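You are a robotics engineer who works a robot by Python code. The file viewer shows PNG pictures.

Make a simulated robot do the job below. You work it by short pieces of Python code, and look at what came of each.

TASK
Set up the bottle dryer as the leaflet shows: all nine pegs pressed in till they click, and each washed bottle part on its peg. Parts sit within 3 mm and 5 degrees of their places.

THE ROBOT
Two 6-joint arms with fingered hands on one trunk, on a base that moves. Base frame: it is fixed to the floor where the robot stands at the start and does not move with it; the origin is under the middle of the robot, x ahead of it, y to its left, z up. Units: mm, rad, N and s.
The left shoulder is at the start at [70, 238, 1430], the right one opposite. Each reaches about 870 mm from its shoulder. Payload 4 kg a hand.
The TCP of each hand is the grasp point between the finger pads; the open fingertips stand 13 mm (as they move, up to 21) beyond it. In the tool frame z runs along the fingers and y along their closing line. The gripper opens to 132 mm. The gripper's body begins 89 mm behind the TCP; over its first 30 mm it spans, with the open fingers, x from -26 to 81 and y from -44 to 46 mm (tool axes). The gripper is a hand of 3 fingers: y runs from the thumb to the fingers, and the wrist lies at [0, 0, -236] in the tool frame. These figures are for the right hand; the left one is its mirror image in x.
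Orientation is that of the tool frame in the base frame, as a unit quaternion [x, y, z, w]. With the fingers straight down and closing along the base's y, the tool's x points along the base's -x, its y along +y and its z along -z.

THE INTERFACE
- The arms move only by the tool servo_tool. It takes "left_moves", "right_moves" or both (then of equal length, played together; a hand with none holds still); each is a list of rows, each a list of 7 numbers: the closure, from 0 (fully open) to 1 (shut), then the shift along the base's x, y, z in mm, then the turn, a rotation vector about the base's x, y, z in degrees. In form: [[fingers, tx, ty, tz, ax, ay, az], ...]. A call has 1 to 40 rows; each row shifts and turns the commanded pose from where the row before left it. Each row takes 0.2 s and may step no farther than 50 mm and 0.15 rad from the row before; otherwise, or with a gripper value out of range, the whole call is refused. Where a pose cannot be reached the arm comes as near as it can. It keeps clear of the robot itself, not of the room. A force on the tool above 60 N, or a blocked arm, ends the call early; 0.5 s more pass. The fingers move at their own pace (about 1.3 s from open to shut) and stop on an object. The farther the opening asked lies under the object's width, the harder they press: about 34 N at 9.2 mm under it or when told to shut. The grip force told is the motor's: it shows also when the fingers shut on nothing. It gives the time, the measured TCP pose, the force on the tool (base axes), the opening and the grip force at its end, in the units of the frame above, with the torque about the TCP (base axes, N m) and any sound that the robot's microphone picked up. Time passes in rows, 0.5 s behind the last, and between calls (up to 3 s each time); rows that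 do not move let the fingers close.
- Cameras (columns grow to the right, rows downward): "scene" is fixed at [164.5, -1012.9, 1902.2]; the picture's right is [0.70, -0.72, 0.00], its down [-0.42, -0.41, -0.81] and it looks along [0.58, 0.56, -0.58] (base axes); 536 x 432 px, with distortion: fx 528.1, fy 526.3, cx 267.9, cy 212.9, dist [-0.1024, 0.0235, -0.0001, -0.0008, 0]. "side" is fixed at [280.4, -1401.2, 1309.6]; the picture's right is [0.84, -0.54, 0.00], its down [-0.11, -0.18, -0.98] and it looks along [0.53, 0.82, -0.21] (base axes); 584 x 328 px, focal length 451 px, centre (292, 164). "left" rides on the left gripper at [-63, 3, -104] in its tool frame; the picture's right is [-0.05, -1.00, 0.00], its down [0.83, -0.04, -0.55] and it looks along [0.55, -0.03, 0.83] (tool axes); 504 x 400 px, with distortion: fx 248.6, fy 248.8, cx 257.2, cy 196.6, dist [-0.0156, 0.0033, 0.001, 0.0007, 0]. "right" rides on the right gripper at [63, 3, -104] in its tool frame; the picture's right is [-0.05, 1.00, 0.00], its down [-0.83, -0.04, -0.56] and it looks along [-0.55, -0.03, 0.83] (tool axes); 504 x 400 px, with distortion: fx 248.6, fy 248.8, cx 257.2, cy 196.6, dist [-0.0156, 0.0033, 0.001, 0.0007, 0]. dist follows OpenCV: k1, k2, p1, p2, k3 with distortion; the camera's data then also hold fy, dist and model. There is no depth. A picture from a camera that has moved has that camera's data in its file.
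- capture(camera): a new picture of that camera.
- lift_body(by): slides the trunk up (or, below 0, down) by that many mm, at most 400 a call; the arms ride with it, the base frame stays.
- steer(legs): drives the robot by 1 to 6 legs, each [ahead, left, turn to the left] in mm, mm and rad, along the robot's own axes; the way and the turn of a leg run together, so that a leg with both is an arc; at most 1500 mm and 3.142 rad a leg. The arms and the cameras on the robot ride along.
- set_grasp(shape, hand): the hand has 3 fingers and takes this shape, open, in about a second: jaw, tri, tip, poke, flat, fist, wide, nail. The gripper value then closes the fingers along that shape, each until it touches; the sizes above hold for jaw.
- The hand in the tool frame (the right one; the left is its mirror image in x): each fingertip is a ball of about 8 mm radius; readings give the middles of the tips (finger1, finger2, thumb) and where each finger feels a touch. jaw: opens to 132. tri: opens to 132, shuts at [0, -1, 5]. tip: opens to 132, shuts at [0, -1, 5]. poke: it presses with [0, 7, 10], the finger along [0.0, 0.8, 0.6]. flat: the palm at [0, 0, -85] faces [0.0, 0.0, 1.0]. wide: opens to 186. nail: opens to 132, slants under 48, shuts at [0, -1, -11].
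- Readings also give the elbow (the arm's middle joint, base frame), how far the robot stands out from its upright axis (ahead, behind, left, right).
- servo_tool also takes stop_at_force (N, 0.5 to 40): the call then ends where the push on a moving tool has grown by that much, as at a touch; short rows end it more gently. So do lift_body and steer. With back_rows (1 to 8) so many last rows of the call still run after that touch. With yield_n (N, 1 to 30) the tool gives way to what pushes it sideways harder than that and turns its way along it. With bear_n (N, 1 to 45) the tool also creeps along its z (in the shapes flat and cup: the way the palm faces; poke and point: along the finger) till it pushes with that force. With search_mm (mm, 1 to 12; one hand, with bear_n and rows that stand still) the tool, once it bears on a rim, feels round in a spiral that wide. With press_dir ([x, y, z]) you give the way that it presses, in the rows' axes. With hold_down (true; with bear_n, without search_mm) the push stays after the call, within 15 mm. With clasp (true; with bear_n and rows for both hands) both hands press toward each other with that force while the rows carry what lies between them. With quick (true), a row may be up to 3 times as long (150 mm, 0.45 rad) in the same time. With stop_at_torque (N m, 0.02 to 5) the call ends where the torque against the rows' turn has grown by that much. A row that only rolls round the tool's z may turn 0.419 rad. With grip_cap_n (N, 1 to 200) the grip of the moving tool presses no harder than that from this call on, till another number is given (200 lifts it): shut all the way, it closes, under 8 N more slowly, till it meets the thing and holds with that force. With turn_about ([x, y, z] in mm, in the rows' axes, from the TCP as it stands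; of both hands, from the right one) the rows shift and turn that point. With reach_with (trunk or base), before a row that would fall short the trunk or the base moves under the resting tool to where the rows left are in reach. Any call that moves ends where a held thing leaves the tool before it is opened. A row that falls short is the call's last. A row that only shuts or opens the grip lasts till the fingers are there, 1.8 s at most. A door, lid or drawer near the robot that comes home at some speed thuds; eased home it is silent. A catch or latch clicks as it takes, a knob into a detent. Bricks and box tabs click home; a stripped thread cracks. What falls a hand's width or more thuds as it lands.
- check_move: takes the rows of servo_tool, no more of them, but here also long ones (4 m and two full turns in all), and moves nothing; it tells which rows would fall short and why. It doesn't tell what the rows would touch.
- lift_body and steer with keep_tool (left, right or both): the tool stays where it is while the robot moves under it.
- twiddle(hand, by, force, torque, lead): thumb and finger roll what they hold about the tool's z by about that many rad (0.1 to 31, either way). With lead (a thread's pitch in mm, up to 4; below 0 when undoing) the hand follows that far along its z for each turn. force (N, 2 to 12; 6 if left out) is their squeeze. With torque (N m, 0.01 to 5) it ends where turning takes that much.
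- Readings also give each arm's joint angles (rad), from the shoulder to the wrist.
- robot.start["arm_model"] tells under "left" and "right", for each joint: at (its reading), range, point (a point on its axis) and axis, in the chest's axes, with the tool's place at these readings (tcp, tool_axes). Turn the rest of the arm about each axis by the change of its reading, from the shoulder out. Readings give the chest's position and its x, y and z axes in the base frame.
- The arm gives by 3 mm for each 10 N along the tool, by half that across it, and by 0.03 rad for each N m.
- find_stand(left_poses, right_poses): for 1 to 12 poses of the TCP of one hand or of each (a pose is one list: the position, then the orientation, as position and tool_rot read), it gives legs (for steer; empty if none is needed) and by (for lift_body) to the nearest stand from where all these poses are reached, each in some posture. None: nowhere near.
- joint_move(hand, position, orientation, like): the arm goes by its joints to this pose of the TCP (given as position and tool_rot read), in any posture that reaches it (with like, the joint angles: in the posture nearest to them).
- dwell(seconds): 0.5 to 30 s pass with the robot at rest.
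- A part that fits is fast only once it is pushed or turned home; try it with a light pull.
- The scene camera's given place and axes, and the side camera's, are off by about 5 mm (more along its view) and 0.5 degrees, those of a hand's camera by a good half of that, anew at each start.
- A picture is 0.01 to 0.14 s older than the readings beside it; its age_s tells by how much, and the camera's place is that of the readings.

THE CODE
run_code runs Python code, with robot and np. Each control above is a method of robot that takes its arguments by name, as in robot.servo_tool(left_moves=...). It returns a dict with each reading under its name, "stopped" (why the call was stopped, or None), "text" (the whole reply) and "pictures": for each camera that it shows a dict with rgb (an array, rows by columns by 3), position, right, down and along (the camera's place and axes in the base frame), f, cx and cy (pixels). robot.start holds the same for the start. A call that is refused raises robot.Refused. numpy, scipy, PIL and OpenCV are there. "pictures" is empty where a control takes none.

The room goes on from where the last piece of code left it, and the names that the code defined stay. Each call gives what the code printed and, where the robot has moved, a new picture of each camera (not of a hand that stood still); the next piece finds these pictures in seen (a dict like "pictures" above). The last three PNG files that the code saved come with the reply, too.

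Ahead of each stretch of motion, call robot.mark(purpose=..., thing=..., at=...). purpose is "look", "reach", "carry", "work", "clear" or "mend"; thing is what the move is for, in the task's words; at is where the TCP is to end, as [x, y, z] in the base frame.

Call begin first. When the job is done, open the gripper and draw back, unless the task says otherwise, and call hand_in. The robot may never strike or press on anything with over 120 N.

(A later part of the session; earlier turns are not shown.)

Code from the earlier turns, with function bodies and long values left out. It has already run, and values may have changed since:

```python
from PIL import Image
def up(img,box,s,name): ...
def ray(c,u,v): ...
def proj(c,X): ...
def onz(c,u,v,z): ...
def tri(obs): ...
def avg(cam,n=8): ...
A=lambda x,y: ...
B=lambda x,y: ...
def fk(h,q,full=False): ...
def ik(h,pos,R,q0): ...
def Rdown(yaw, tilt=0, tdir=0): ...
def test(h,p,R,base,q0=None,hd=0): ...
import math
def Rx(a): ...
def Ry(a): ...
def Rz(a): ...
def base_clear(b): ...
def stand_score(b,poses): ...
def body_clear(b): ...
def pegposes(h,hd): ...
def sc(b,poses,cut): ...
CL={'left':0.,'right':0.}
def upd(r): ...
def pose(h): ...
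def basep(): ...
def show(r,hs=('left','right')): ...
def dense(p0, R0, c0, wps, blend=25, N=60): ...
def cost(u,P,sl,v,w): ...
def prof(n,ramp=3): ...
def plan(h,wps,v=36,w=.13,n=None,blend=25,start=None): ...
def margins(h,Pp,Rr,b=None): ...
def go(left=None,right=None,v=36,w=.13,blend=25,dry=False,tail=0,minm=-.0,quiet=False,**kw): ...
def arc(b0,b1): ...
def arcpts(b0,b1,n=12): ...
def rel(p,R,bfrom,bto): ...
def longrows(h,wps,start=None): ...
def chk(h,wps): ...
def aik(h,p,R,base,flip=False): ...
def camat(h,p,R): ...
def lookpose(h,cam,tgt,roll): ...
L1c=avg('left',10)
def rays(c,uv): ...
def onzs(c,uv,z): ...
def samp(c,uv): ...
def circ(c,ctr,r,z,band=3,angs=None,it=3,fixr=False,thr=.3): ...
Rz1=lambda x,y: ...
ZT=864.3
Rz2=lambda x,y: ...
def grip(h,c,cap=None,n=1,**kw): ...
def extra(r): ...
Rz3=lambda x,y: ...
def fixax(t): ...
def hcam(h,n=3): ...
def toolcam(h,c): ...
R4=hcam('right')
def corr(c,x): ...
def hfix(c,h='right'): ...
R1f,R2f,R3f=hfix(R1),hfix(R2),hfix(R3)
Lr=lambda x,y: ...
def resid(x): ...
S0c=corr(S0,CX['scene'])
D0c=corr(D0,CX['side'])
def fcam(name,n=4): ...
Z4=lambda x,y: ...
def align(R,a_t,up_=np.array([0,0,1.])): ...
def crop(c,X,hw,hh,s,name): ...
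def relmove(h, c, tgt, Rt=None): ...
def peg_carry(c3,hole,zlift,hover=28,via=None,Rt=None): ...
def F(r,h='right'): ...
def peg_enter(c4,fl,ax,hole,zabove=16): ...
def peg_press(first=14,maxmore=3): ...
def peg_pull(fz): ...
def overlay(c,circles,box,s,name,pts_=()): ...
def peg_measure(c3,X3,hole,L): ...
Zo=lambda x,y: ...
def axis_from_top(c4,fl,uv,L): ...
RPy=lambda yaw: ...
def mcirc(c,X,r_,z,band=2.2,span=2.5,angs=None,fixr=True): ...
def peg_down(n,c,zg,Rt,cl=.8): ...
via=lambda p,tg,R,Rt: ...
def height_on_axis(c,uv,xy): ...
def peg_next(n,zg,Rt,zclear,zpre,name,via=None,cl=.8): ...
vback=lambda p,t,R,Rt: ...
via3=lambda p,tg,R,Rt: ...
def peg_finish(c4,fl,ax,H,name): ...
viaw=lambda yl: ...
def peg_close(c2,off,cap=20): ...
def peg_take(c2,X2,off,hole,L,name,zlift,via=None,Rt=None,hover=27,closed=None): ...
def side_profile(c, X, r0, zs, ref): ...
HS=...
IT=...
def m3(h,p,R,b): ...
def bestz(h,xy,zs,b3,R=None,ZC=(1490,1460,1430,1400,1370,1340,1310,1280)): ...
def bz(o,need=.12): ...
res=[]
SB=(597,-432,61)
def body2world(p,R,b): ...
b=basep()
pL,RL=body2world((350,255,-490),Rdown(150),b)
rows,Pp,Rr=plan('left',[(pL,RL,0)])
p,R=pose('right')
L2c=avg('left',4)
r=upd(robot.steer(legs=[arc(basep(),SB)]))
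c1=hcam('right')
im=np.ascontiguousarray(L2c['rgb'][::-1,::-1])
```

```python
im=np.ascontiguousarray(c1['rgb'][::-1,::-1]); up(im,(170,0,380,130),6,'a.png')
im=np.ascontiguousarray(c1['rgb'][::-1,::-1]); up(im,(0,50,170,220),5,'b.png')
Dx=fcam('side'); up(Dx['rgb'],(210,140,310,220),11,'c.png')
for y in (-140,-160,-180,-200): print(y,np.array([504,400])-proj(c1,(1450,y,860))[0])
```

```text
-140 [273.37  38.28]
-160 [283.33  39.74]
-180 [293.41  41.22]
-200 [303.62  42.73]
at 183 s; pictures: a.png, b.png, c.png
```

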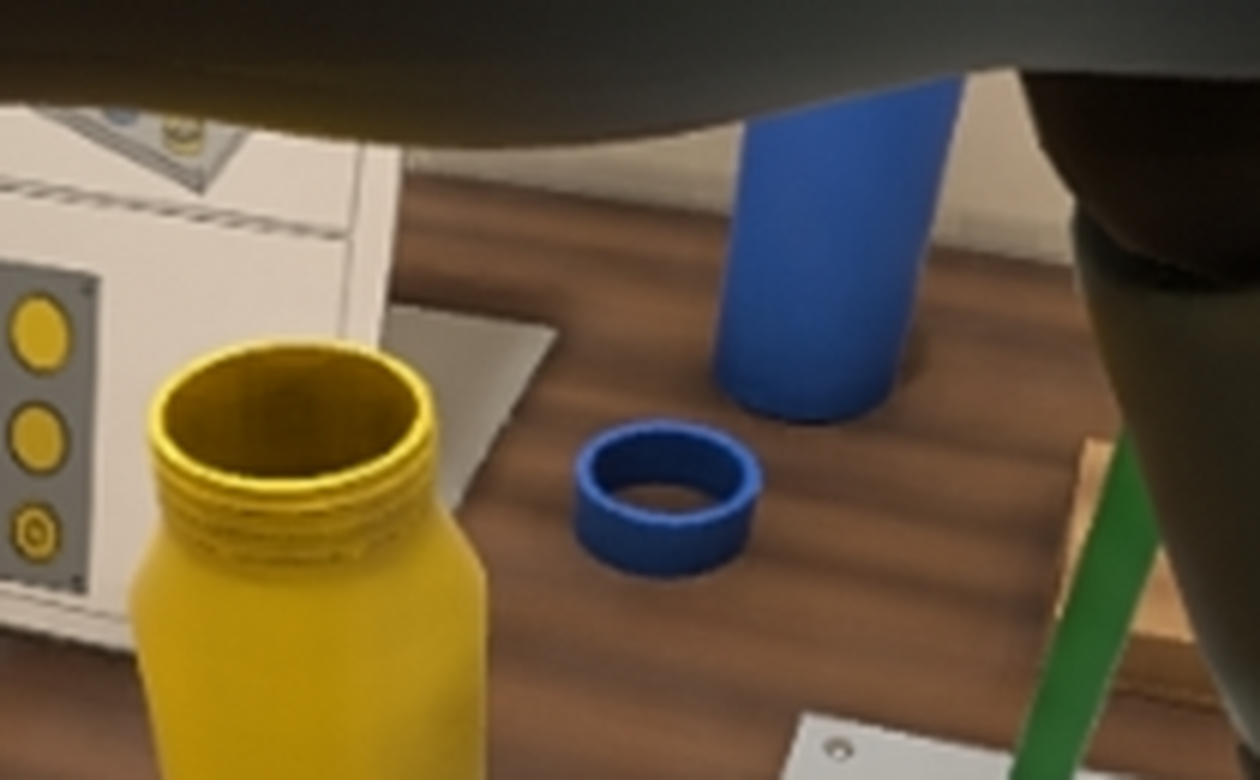

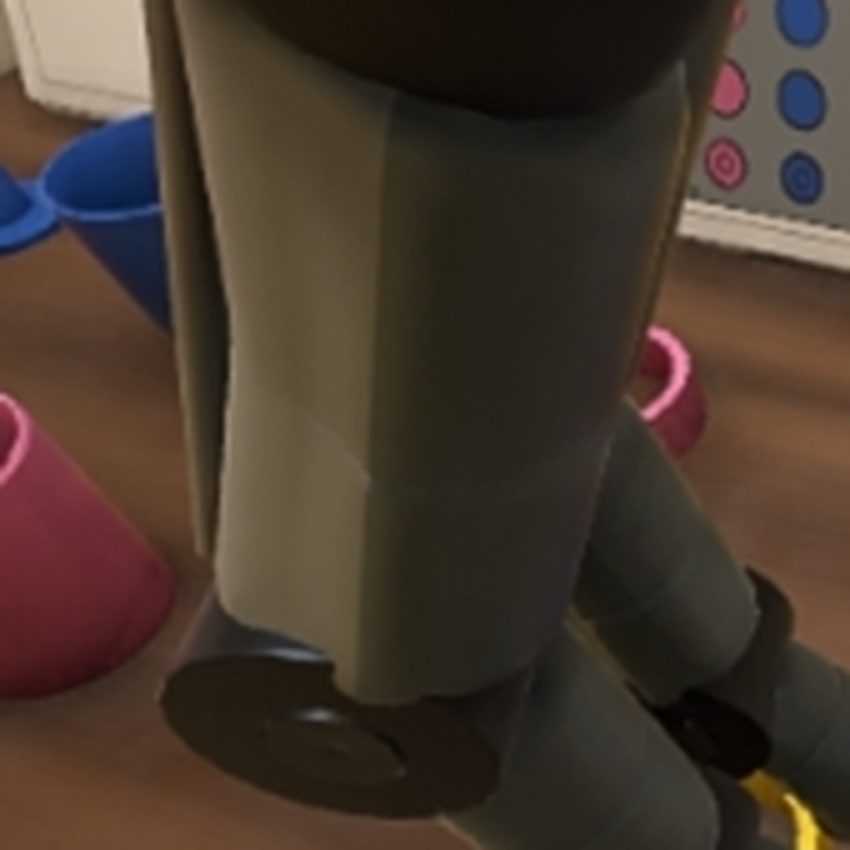

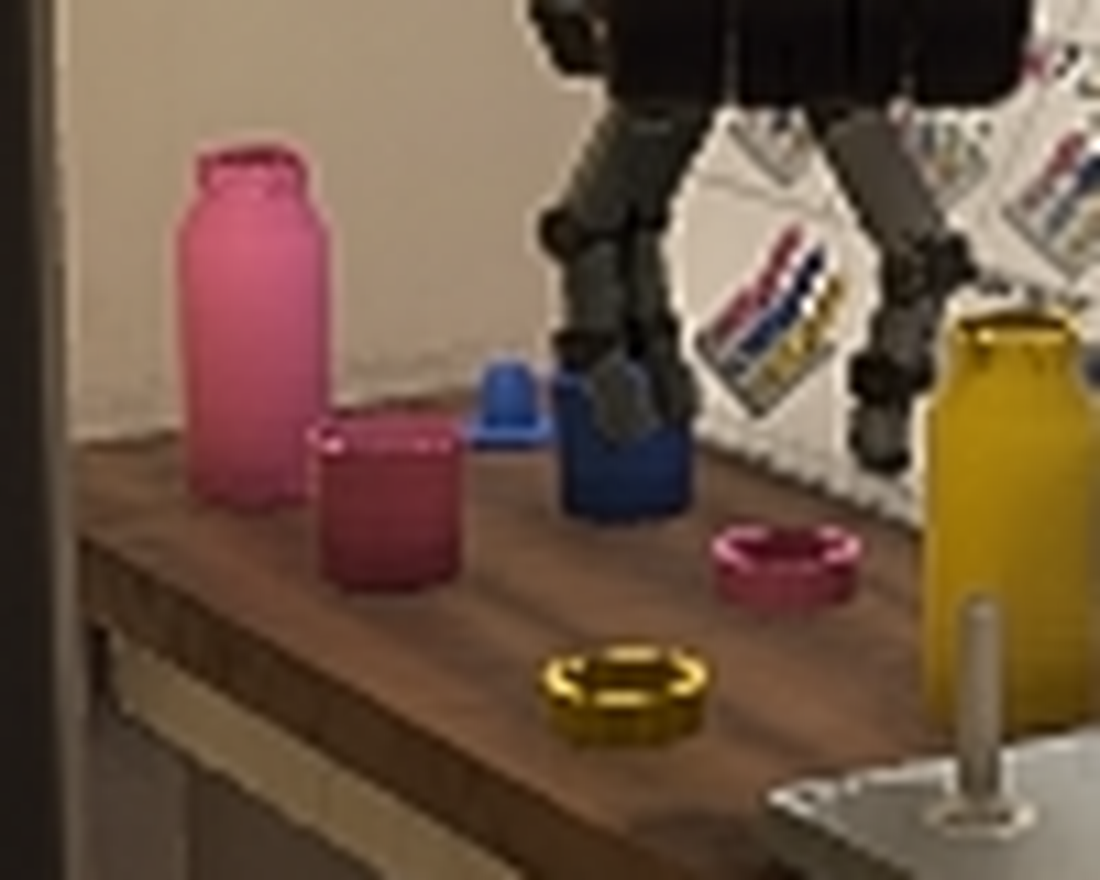

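```python
xs=np.arange(1490,945,-2.); ys=np.arange(330,-570,-2.); GX,GY=np.meshgrid(xs,ys,indexing='ij')
def ortho(c,z=858):
    P=np.stack([GX,GY,np.full(GX.shape,z)],-1).reshape(-1,3); uv=proj(c,P); dep=(P-c['position'])@c['along']
    col=samp(c,uv); h,w=c['rgb'].shape[:2]
    xn=np.abs((P-c['position'])@c['right']/dep); yn=np.abs((P-c['position'])@c['down']/dep)
    col[(dep<10)|(uv[:,0]<0)|(uv[:,1]<0)|(uv[:,0]>w-1)|(uv[:,1]>h-1)|(xn>1.3)|(yn>1.3)]=0
    return col.reshape(*GX.shape,3).astype(np.uint8)
ims=[ortho(c) for c in (S0c,D0c,R2f,L2c,L1c,c1)]
Image.fromarray(np.vstack([np.hstack(ims[:3]),np.hstack(ims[3:])])).save('a.png')
up(S0c['rgb'],(300,175,350,230),14,'b.png'); up(D0c['rgb'],(320,160,380,205),14,'c.png')
```

```text
at 183 s; pictures: a.png, b.png, c.png
```

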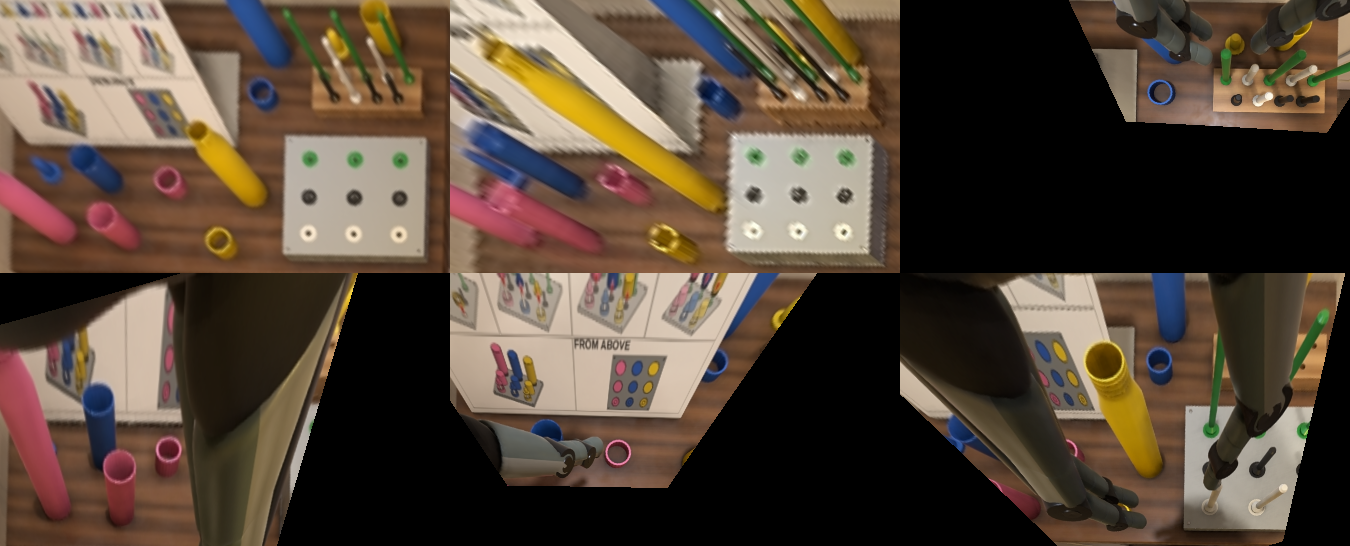

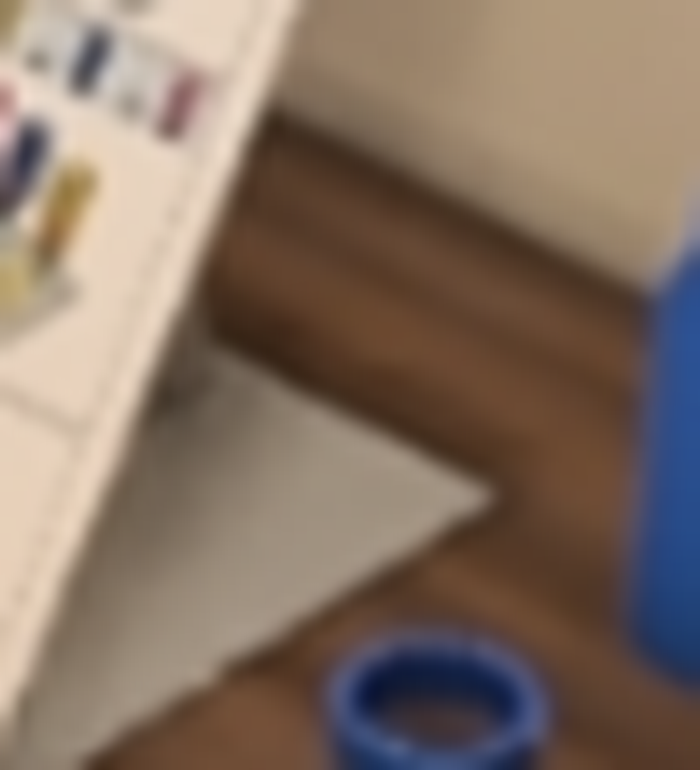

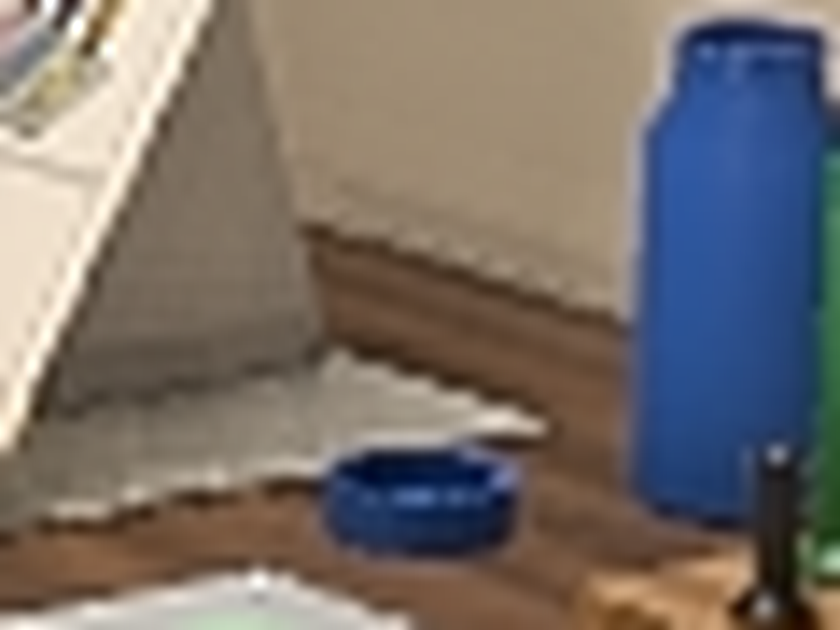

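```python
RC=np.array([0,1.2,0.])
Rr_=Rdown(20,3,151)
w=[((1000,-150,965),Rr_,.5),((*IT['ringY'],915),Rr_,.5)]
print(chk('right',[(x[0],x[1]) for x in w]+[((*IT['ringY'],860),Rr_)]))
print(chk('right',[((1017,-400,960),Rr_),((1017,-469,955),Rr_),((1017,-469,879),Rr_)]))
r=go(right=w,v=30)
c1=hcam('right')
X,rr,e=mcirc(c1,(*IT['ringY'],861),23,861,band=2,fixr=False); print(X,rr,e)
overlay(c1,[(X,rr)],(170,50,350,230),5,'a.png')
```

```text
every row is in reach
right fingertips at the last pose, as 
every row is in reach
right fingertips at the last pose, as 
right rows 7 min margin 0.097 at 7 q end [ 0.2  -0.06  0.    1.36 -0.01 -1.56 -0.84] elbow [ 872. -392. 1183.]
t 185.2 stopped: None base [ 601.8 -430.8   61.1 1489.4]
  right [1008.7 -110.5  912.4] z [-0.049, 0.024, -0.999] x [-0.938, -0.345, 0.038] F [-0.5, 0.4, -0.1] M [0.02, 0.01, 0.0] gap 65.4 grip 0.0
     q [0.197, -0.056, 0.0, 1.367, -0.002, -1.566, -0.845] tips [[12.2, 41.0, 6.3], [-12.1, 41.3, 5.1], [0.1, -42.2, 4.3]]
  + right joints allow a turn about the tool's z of [3.84, -2.094]
[1010.   -107.15  861.  ] 22.933729660708824 0.3808231997524114
at 185 s; pictures: scene, right, side, a.png
```

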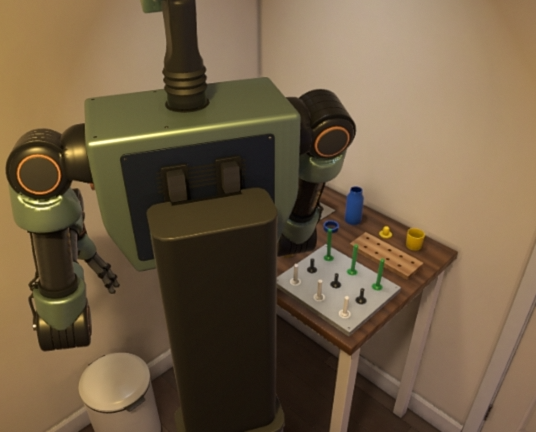

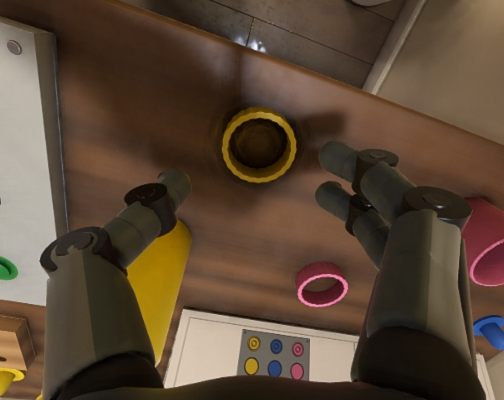

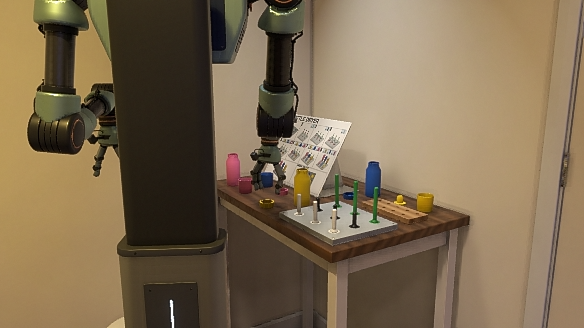

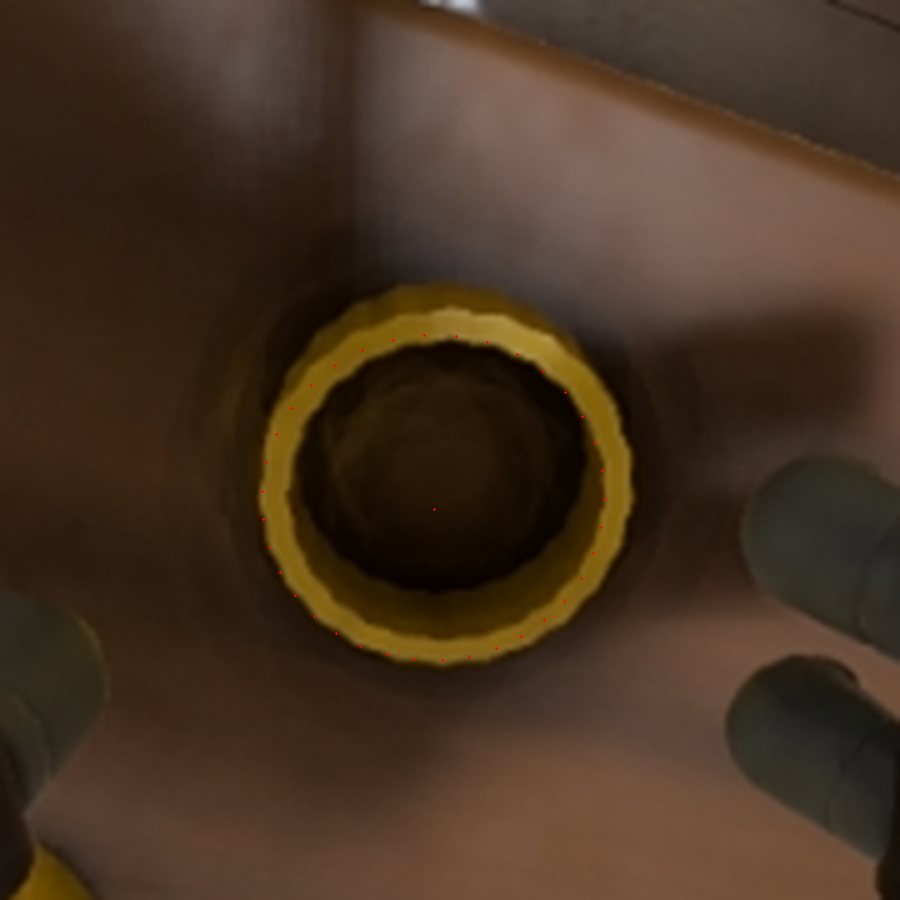

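```python
def colscore(col,kind):
    r_,g_,b_=col[...,0],col[...,1],col[...,2]
    return {'Y':(r_+g_)/2-b_,'B':b_-r_*.7,'P':r_+.6*b_-1.4*g_}[kind]
def annulus(c,X,rm,z,kind,hw=3.3,span=6,angs=None,fixr=False):
    a=np.radians(np.arange(0,360,5) if angs is None else angs); D=np.stack([np.cos(a),np.sin(a)],1)
    def sc_(x,y,r_):
        P=np.array([x,y])+D[:,None]*(r_+np.array([-hw,-1,0,1,hw]))[None,:,None]; P=np.concatenate([P,np.full(P.shape[:2]+(1,),z)],-1)
        s=colscore(samp(c,proj(c,P.reshape(-1,3)).reshape(len(a),5,2)),kind)
        return np.mean(np.tanh((s[:,1:4].mean(1)-(s[:,0]+s[:,4])/2)/40))
    best=max((sc_(X[0]+dx,X[1]+dy,rm),X[0]+dx,X[1]+dy) for dx in np.arange(-span,span+.1,1.) for dy in np.arange(-span,span+.1,1.))
    from scipy.optimize import minimize
    s=minimize(lambda v:-sc_(v[0],v[1],rm if fixr else v[2]),[best[1],best[2],rm],method='Nelder-Mead',options=dict(xatol=.02,fatol=1e-5,initial_simplex=np.array([best[1],best[2],rm])+np.vstack([np.zeros(3),np.eye(3)*.6])))
    return np.array([s.x[0],s.x[1],z]),(rm if fixr else s.x[2]),-s.fun
for z in (858,861,864):
    print(z,annulus(c1,X,22.8,z,'Y'),annulus(R4,IT['ringB'],22.8,z,'B'),annulus(R3f,IT['ringB'],22.8,z,'B'),annulus(R2f,IT['ringB'],22.8,z,'B'))
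    print('   P',annulus(c1,IT['ringP'],22.8,z,'P'),annulus(hfix(L1c,'left'),IT['ringP'],22.8,z,'P'))
X,rr,e=annulus(c1,X,22.8,861,'Y')
overlay(c1,[(X,rr),((*X[:2],846),24.7)],(200,90,320,200),7,'a.png')
```

```text
858 (array([1009.08, -105.55,  858.  ]), np.float64(23.406679190304928), np.float64(0.8970823129553709)) (array([1307.65, -188.17,  858.  ]), np.float64(23.06410291498481), np.float64(0.9896980281645816)) (array([1307.46, -187.14,  858.  ]), np.float64(23.151292843768186), np.float64(0.9951969641755487)) (array([1306.52, -188.97,  858.  ]), np.float64(23.004015516586314), np.float64(0.989301892312735))
   P (array([1133.34,   -0.02,  858.  ]), np.float64(23.14541351268442), np.float64(0.8885306226030393)) (array([1132.85,   -5.84,  858.  ]), np.float64(23.549995810551742), np.float64(0.9542276238428689))
861 (array([1008.  , -106.02,  861.  ]), np.float64(22.971735178524824), np.float64(0.8990325464763571)) (array([1307.14, -189.86,  861.  ]), np.float64(22.77761544074405), np.float64(0.9900481446852657)) (array([1306.81, -189.32,  861.  ]), np.float64(22.77516642491578), np.float64(0.9953390823492474)) (array([1305.97, -190.53,  861.  ]), np.float64(22.728621330553896), np.float64(0.9896444469207771))
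   P (array([1130.  ,   -2.44,  861.  ]), np.float64(22.70314806285017), np.float64(0.8927830592199213)) (array([1131.39,   -5.16,  861.  ]), np.float64(23.292304309043068), np.float64(0.9555700968623615))
864 (array([1006.92, -106.49,  864.  ]), np.float64(22.529774731119993), np.float64(0.9008711094829462)) (array([1306.63, -191.56,  864.  ]), np.float64(22.480127764733545), np.float64(0.9903715257248334)) (array([1306.16, -191.49,  864.  ]), np.float64(22.39479255815348), np.float64(0.995458657537415)) (array([1305.43, -192.08,  864.  ]), np.float64(22.44640892551211), np.float64(0.989969355975194))
   P (array([1126.65,   -4.87,  864.  ]), np.float64(22.252518641276616), np.float64(0.8968071769072092)) (array([1129.9 ,   -4.48,  864.  ]), np.float64(23.045897987248278), np.float64(0.9568218674213352))
at 185 s; pictures: a.png
```

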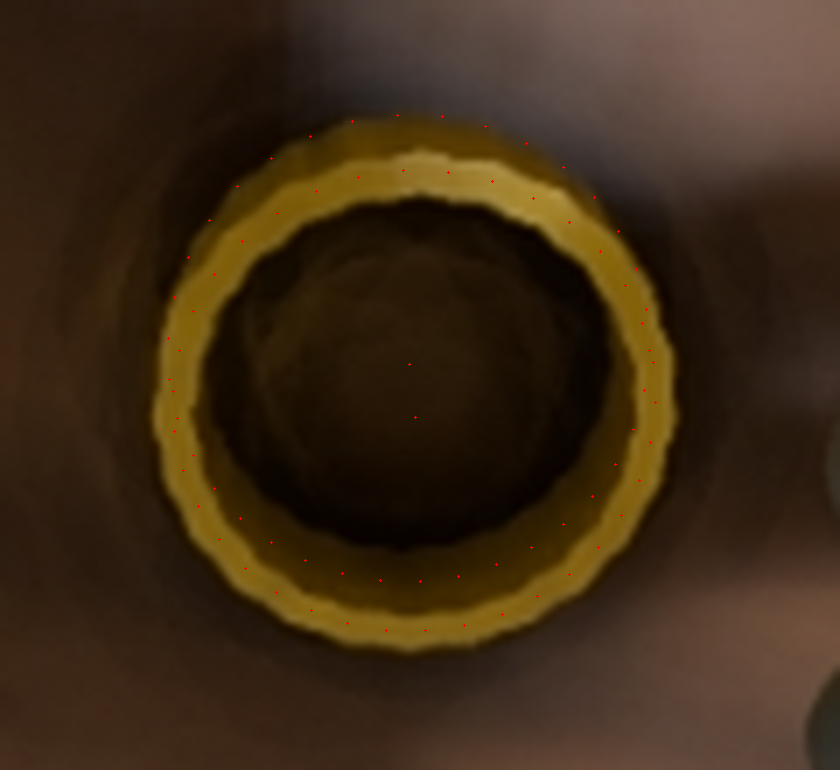

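```python
ZR=863.5; RM=22.55
RC=np.array([-1,1.2,0.])
def ring_pick(c1,n,Rt,zg=863,cap=10):
    X,rr,e=annulus(c1,IT[n],RM,ZR,n[-1],fixr=True,span=8); print('ring',X,round(e,2)); assert e>.6
    t=np.array([*X[:2],zg])-Rt@RC; t,Rr=relmove('right',c1,t,Rt); p=pose('right')[0]
    r=go(right=[((*t[:2],p[2]-(p[2]-t[2])*.35),Rr,.5),(t,Rr,.53)],v=18,blend=6,quiet=True); print('F',r['right_ft_force'],r.get('right_touch'),r['stopped'])
    r=upd(robot.servo_tool(right_moves=[[1,0,0,0,0,0,0]]*3,grip_cap_n=cap)); CL['right']=1
    print('gap',r['right_finger_gap'],'grip',r['right_finger_force'],'tips',r['right_fingertips'],'touch',r.get('right_touch'),'F',F(r),r.get('heard'),r['stopped'])
    c3=hcam('right'); X3,rr,e=annulus(c3,X,RM,ZR,n[-1],fixr=True); pb,Rb=c3['tool']
    print('held',X3,round(e,2),'in tool',Rb.T@(X3-pb),pb)
    overlay(c3,[(X3,RM)],(170,100,350,280),4,'a.png')
    return r,c3,X3
r,c3,X3=ring_pick(c1,'ringY',Rr_)
```

```text
ring [1007.11 -106.43  863.5 ] 0.9
F [0.7, 1.1, 1.9] [None, None, [-5.5, -44.0, 13.8]] None
gap 42.7 grip 10.3 tips [[11.7, 28.6, 4.4], [-11.8, 28.6, 4.2], [-0.1, -31.2, 4.2]] touch [[10.1, 22.6, 5.3], [-8.3, 21.2, 5.2], [0.4, -27.0, 6.3]] F [ 0.26 -0.58  2.66] None None
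held [1007.8  -108.16  863.5 ] 0.78 in tool [-1.78 -0.42  1.86] [1006.07 -108.41  865.43]
at 188 s; pictures: scene, right, side, a.png
```

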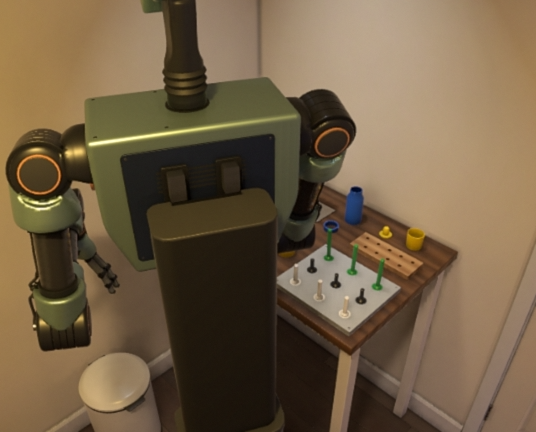

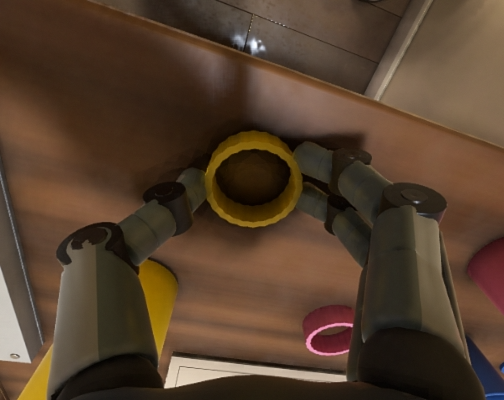

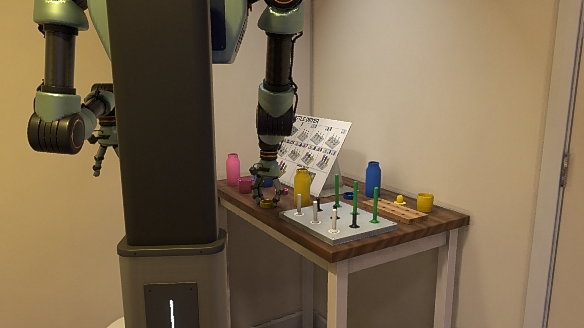

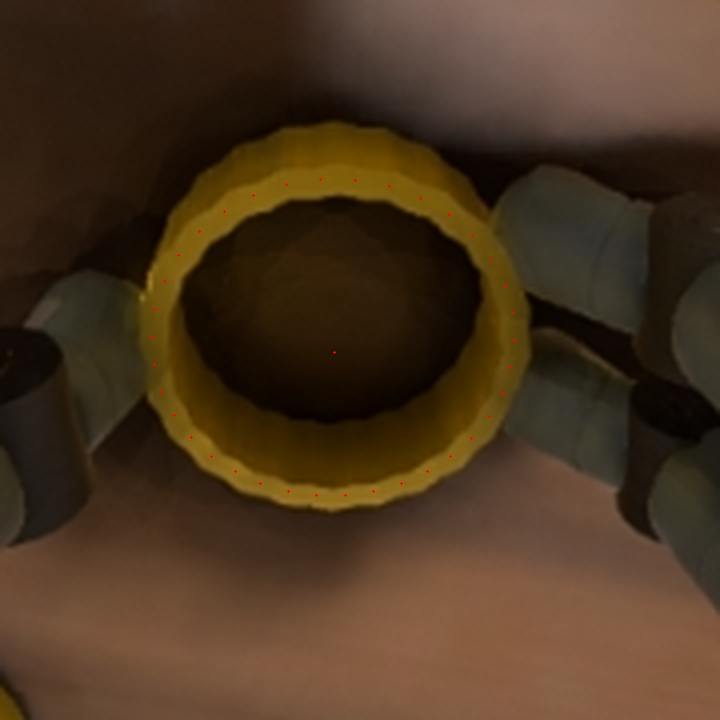

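```python
RH=16.5
def ring_over(c3,X3,n,hole,Rt,via,name):
    pb,Rb=c3['tool']; xt=Rb.T@(X3-pb); p,R=pose('right')
    tg=np.array([*HS[hole],ZT+RH+8])-Rt@xt
    robot.mark(purpose="carry",thing=name,at=[float(tg[0]),float(tg[1]),float(tg[2]-8)])
    w=via(p,tg,R,Rt)+[((*tg[:2],958),Rt,1),((*tg[:2],925),Rt,1),(tg,Rt,1)]
    r=go(right=w,v=32,blend=16)
    return ring_look(n,hole,xt)
def ring_look(n,hole,xt):
    c4=hcam('right'); pb,Rb=c4['tool']; X=pb+Rb@xt
    X4,rr,e=annulus(c4,X,RM,X[2],n[-1],span=3); yaw=math.degrees(math.atan2(Rb[1,0],Rb[0,0]))
    X4f=annulus(c4,X,RM,X[2],n[-1],span=3,fixr=True)[0]
    # pose check on the tray's other rings
    D=[]
    for k in HS:
        uv=proj(c4,(*HS[k],ZT))[0]
        if k[0]!='w' and 15<uv[0]<490 and 15<uv[1]<370:
            C,_,eh=circ(c4,(*HS[k],ZT),16,ZT,3.5,fixr=True); D.append((k,(C[:2]-HS[k]).round(1).tolist(),round(eh,2)))
    Hc,_,eh=mcirc(c4,(*HS[hole],ZT),11,ZT+1,band=1.6,span=2)
    print('ring',X4f,round(rr,2),round(e,2),'slip',X4f-X,'flange',Hc,round(eh,2),'others',D)
    overlay(c4,[(X4f,RM),(Hc,11),((*Hc[:2],ZT),16)],(170,100,350,280),5,'a.png',[(*Hc[:2],ZT+62.5)])
    return c4,X4f,Hc
via=lambda p,tg,R,Rt:[((*p[:2],p[2]+40),R,1),((p[0]+5,p[1]-60,958),R,1),((tg[0],tg[1]+60,960),Rt,1)]
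c4,X4,Hc=ring_over(c3,X3,'ringY','wR',Rr_,via,'yellow ring')
```

```text
right rows 17 min margin 0.094 at 2 q end [-0.84  0.73  0.    1.95  0.6  -1.03 -0.59] elbow [ 955. -724. 1307.]
t 192.2 stopped: None base [ 601.8 -430.7   61.1 1490.3]
  right [1015.1 -469.5  889.3] z [-0.052, 0.027, -0.998] x [-0.936, -0.349, 0.039] F [0.5, 0.9, -2.1] M [0.01, 0.01, -0.02] gap 42.1 grip 10.3
     q [-0.838, 0.738, 0.0, 1.946, 0.616, -1.018, -0.604] tips [[11.7, 28.6, 4.4], [-11.8, 28.6, 4.2], [-0.1, -31.2, 4.2]]
  + right_touch [[9.2, 22.0, 5.1], [-8.3, 21.9, 5.1], [1.0, -25.1, 4.2]]
  + right joints allow a turn about the tool's z of [3.491, -2.269]
ring [1017.69 -469.42  888.1 ] 22.49 0.88 slip [0.11 0.21 0.  ] flange [1016.28 -467.24  865.3 ] 0.37 others [('kR', [0.9, 1.4], 0.09), ('kM', [0.7, 2.3], 0.2), ('kL', [-1.5, -0.5], 0.46), ('gR', [1.8, 1.6], 0.13), ('gM', [0.8, 1.9], 0.25), ('gL', [-1.5, 0.2], 0.9)]
at 192 s; pictures: scene, right, side, a.png
```

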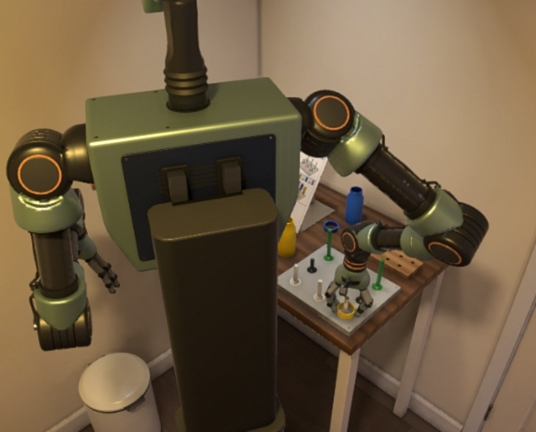

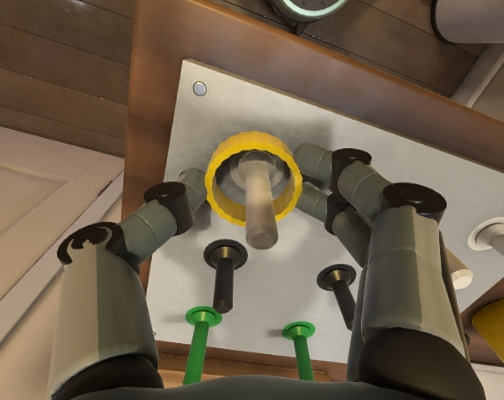

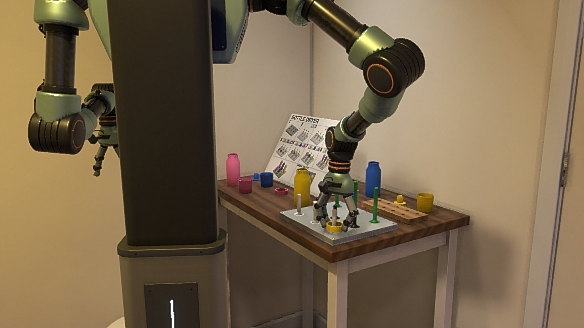

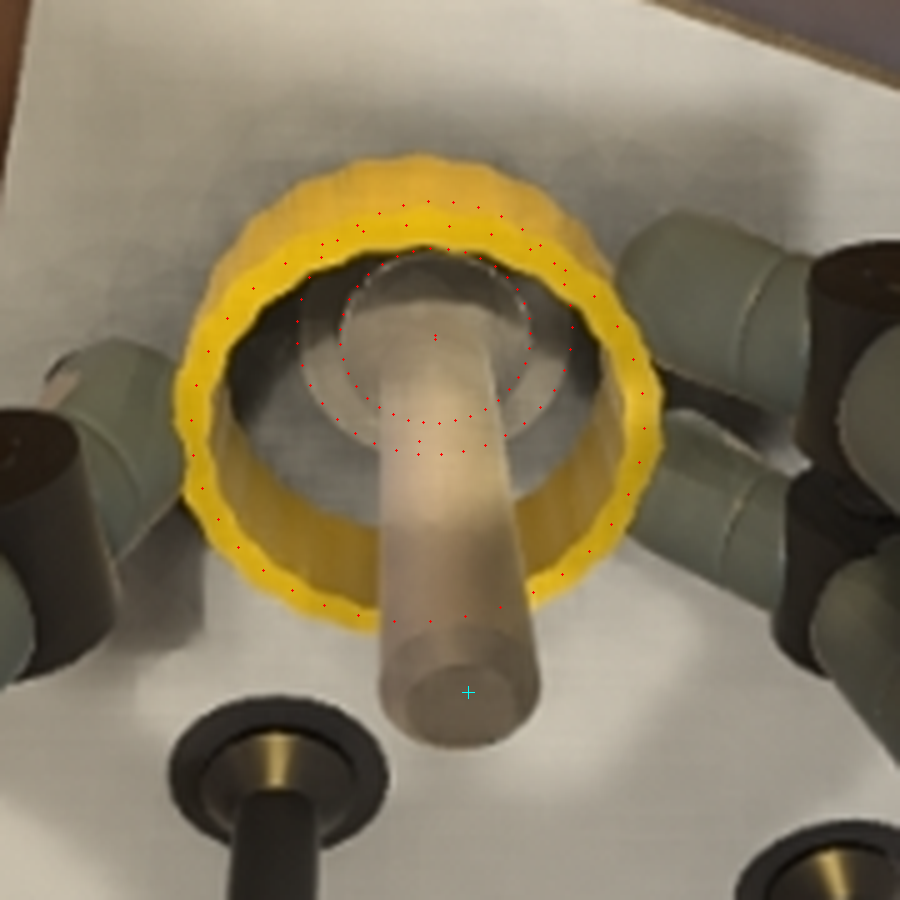

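```python
def set_down(h,d,depth,f=3,step=2.5,pre=2):
    rows=[[1,float(d[0]),float(d[1]),-pre,0,0,0]]+[[1,0,0,-step,0,0,0]]*int(np.ceil((depth-pre)/step))
    z0=pose(h)[0][2]
    r=upd(robot.servo_tool(**{h+'_moves':rows},stop_at_force=f)); print('down',round(z0-pose(h)[0][2],1),pose(h)[0],'F',r[h+'_ft_force'],r.get(h+'_touch'),(r['stopped'] or 'no stop')[:30],r.get('heard')); return r
def ring_check(n,hole):
    c=hcam('right'); X,rr,e=annulus(c,(*HS[hole],0),RM,ZT+RH,n[-1],span=4); Xf=annulus(c,X,RM,ZT+RH,n[-1],span=1,fixr=True)[0]
    Hc,_,eh=mcirc(c,(*HS[hole],ZT),11,ZT+1,band=1.6,span=2)
    print('ring',Xf,round(rr,2),round(e,2),'flange',Hc,round(eh,2),'off',(Xf-Hc)[:2])
    overlay(c,[(Xf,RM),(Hc,11),((*Hc[:2],ZT),16)],(170,100,350,280),4,'a.png',[(*Hc[:2],ZT+62.5)]); return c,Xf,Hc
r=set_down('right',[-1.2,2.2],14)
c5,Xf,Hc=ring_check('ringY','wR')
```

```text
down 6.6 [1012.9 -467.4  882.7] F [0.6, -0.1, -0.4] [[8.7, 21.8, 4.8], [-9.3, 22.3, 4.8], [1.7, -25.1, 4.1]] stopped in row 5 (right hand): None
ring [1016.16 -466.6   880.8 ] 22.59 0.88 flange [1015.58 -466.87  865.3 ] 0.15 off [0.58 0.27]
at 194 s; pictures: scene, right, side, a.png
```

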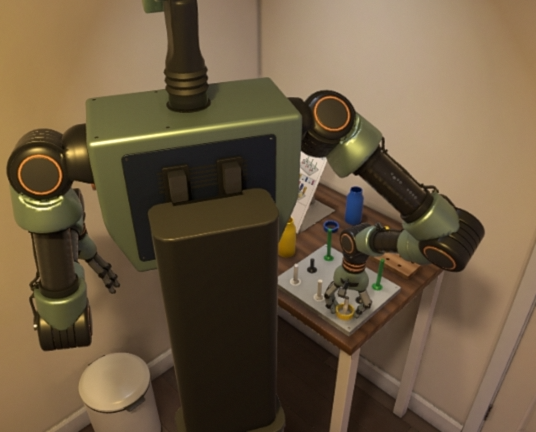

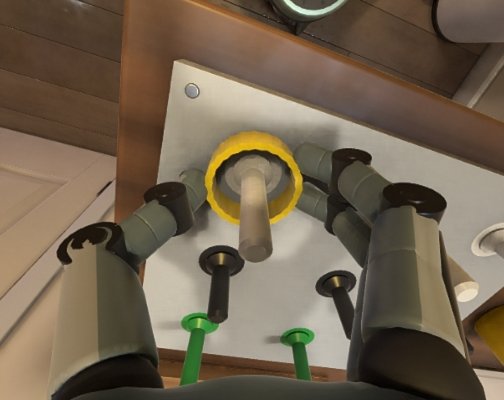

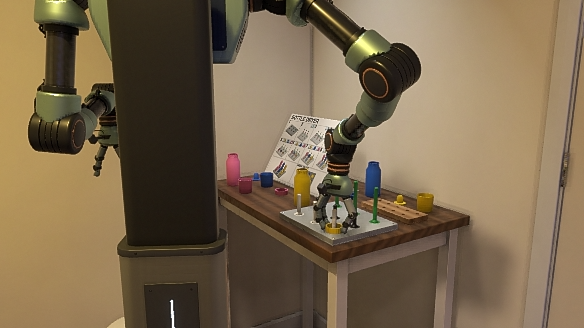

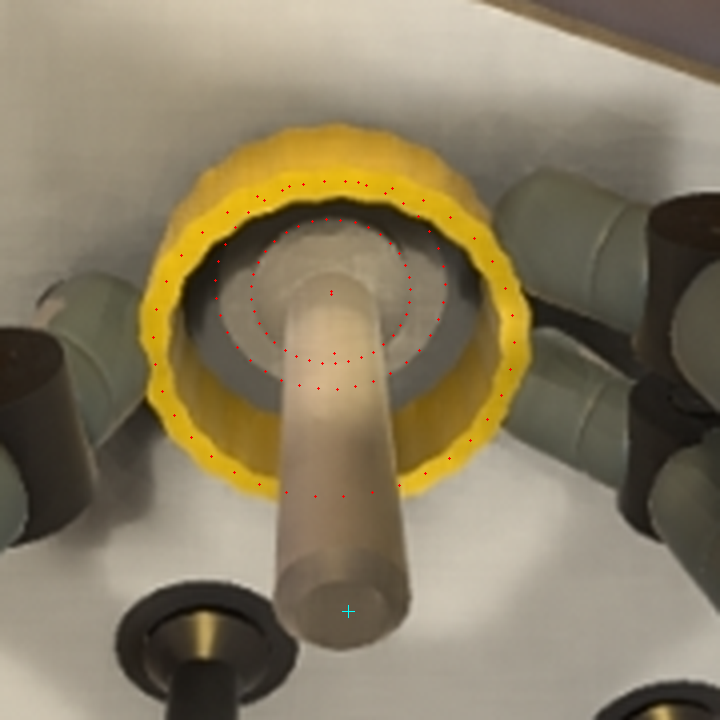

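```python
def dry_chain(h,wps,b,start=None):
    rows,Pp,Rr=plan(h,wps,start=start); o=margins(h,Pp,Rr,b); m=[k[1] for k in o]; return round(min(m),2),int(np.argmin(m)),len(m)
robot.mark(purpose="clear",thing="yellow ring",at=[1013,-467,955])
r=grip('right',.55); c5,Xf,Hc=ring_check('ringY','wR')
b=basep(); Rt=Rdown(35)
print([(zc,round(m3('right',(*IT['ringP'],866),Rt,(*b[:3],zc)),2)) for zc in (1400,1380,1360,1340)])
IT['ringP']=(1129,-4); IT['ringB']=(1306,-191.5)
p,R=pose('right')
w=[((*p[:2],950),R,.55),((p[0]+10,p[1]+70,965),R,.55),((1045,-240,1005),Rdown(25),.5),((*IT['ringP'],1035),Rt,.5)]
a=go(right=w,dry=True,blend=20)
```

```text
ring [1016.32 -465.05  880.8 ] 22.89 0.89 flange [1017.13 -466.1   865.3 ] 0.15 off [-0.82  1.06]
[(1400, 0.13), (1380, 0.29), (1360, 0.32), (1340, 0.32)]
right rows 18 min margin 0.125 at 11 q end [ 0.76  0.03  0.    0.89  0.02 -1.64 -1.14] elbow [ 970. -277. 1278.]
every row is in reach
right fingertips at the last pose, as now bent (base frame): [[1097.0, 21.0, 1029.0], [1117.0, 34.0, 1030.0], [1153.0, -39.0, 1031.0]]
at 195 s; pictures: scene, right, side, a.png
```

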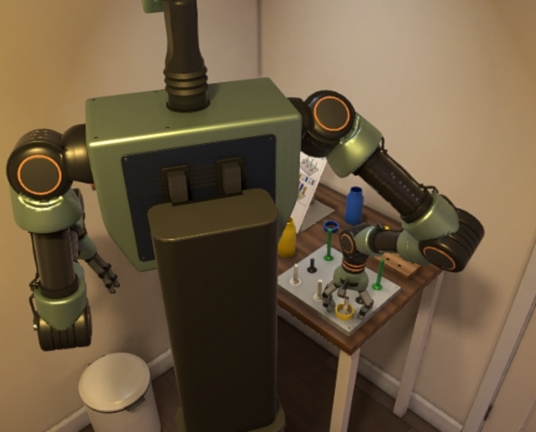

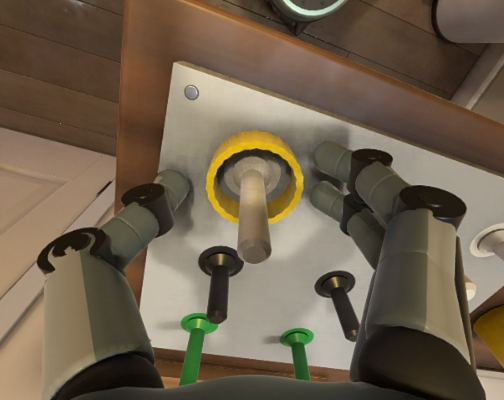

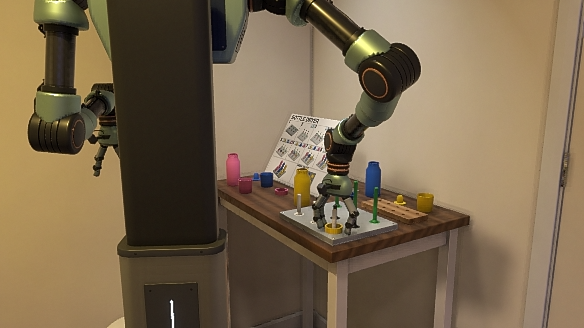

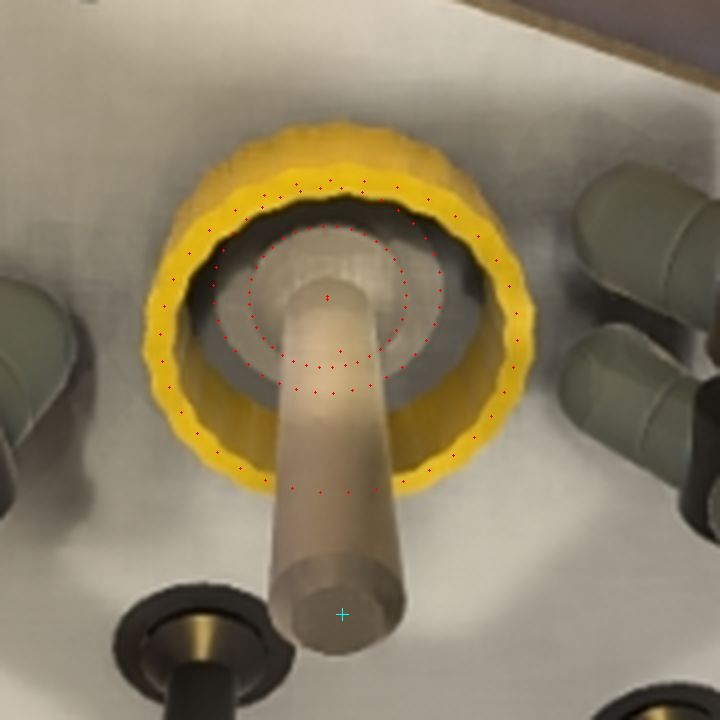

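```python
robot.mark(purpose="reach",thing="pink ring",at=[1129,-4,866])
r=go(right=w,blend=20,v=40)
cA=hcam('right')
r=upd(robot.lift_body(by=-115)); show(r,['right'])
c1=hcam('right')
up(cA['rgb'],(280,0,504,260),4,'a.png')
X,rr,e=annulus(c1,IT['ringP'],RM,ZR,'P',span=8); print(X,rr,e)
```

```text
right rows 16 min margin 0.124 at 10 q end [ 0.76  0.03  0.    0.89  0.02 -1.64 -1.14] elbow [ 970. -277. 1278.]
t 198.9 stopped: None base [ 601.8 -430.8   61.1 1490.3]
  right [1126.7   -2.3 1034.8] z [-0.003, -0.005, -1.0] x [-0.824, -0.567, 0.005] F [0.1, 0.3, -0.6] M [-0.02, 0.0, -0.01] gap 65.0 grip 0.1
     q [0.756, 0.03, 0.0, 0.895, 0.023, -1.653, -1.126] tips [[11.7, 39.2, 5.6], [-11.1, 39.6, 5.6], [0.2, -41.7, 3.8]]
  + right joints allow a turn about the tool's z of [4.014, -1.745]
t 200.9 stopped: None base [ 601.8 -430.8   61.1 1375.8]
  right [1127.8   -1.6  921. ] z [-0.003, -0.003, -1.0] x [-0.82, -0.572, 0.004] F [0.3, 0.1, 0.4] M [-0.02, 0.0, -0.01] gap 65.0 grip 0.1
     q [0.757, 0.03, 0.0, 0.892, 0.023, -1.651, -1.134] tips [[11.7, 39.2, 5.6], [-11.1, 39.6, 5.6], [0.2, -41.7, 3.8]]
[1129.82   -3.87  863.5 ] 22.584053583861014 0.872761465804687
at 201 s; pictures: scene, right, left, side, a.png
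```

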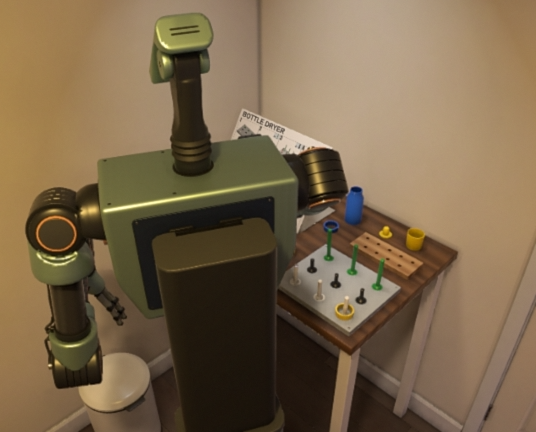

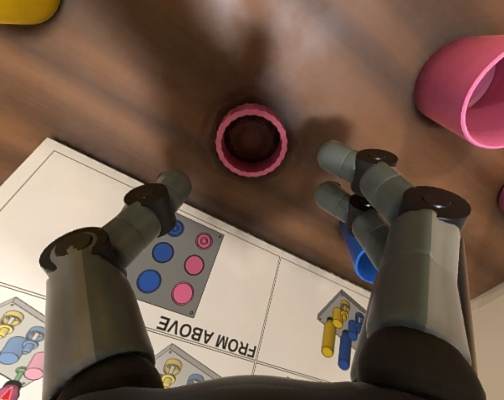

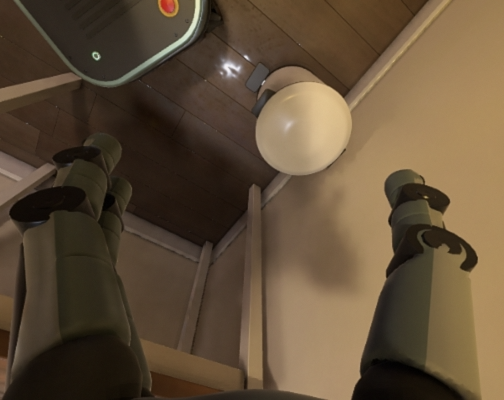

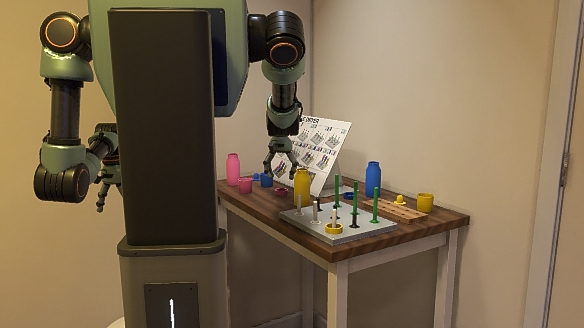

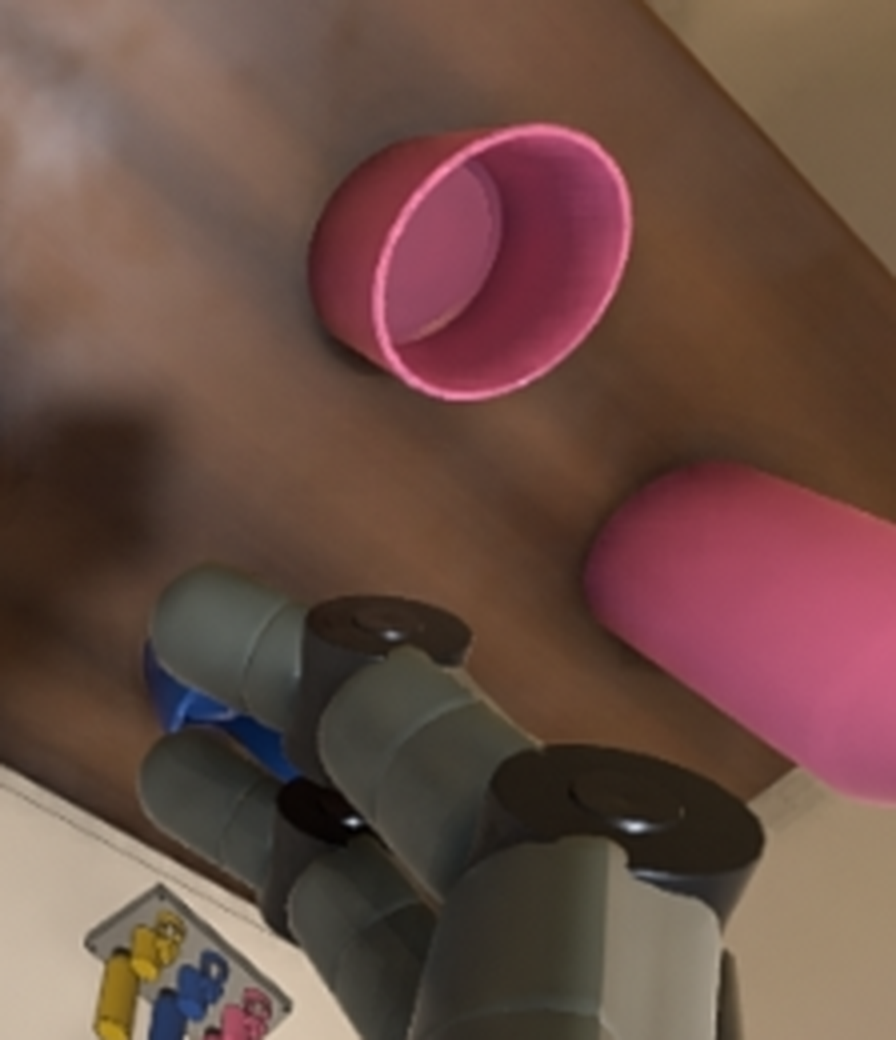

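```python
r,c3,X3=ring_pick(c1,'ringP',Rdown(35),zg=866)
b=basep(); p,R=pose('right')
for zc in (1435,1460,1490):
    dz=zc-b[3]; st=(p+[0,0,dz],R)
    for via_ in ([((1075,-50,max(950,p[2]+dz)),R,1),((1020,-170,960),Rdown(25),1)],[((1090,-110,1005),R,1),((1050,-220,1000),Rdown(25),1)]):
        w=via_+[((*HS['wL'],958),Rdown(20),1),((*HS['wL'],890),Rdown(20),1)]
        print(zc,dry_chain('right',w,(*b[:3],zc),st))
```

```text
ring [1129.84   -3.87  863.5 ] 0.87
F [1.3, -0.3, 0.6] [[12.3, 40.7, 15.2], None, None] None
gap 43.0 grip 9.8 tips [[12.3, 28.4, 5.3], [-11.6, 28.5, 5.8], [0.6, -30.2, 4.1]] touch [[9.4, 23.2, 4.8], [-10.3, 23.0, 5.8], [-1.3, -23.1, 3.2]] F [-0.12  0.06  0.42] None None
held [1129.72   -3.07  863.5 ] 0.75 in tool [-0.83  1.06  1.47] [1129.65   -4.42  864.97]
1435 (0.09, 8, 14)
1435 (-0.01, 8, 15)
1460 (0.15, 5, 14)
1460 (0.06, 7, 14)
1490 (0.15, 5, 14)
1490 (0.15, 7, 14)
at 204 s; pictures: scene, right, side, a.png
```

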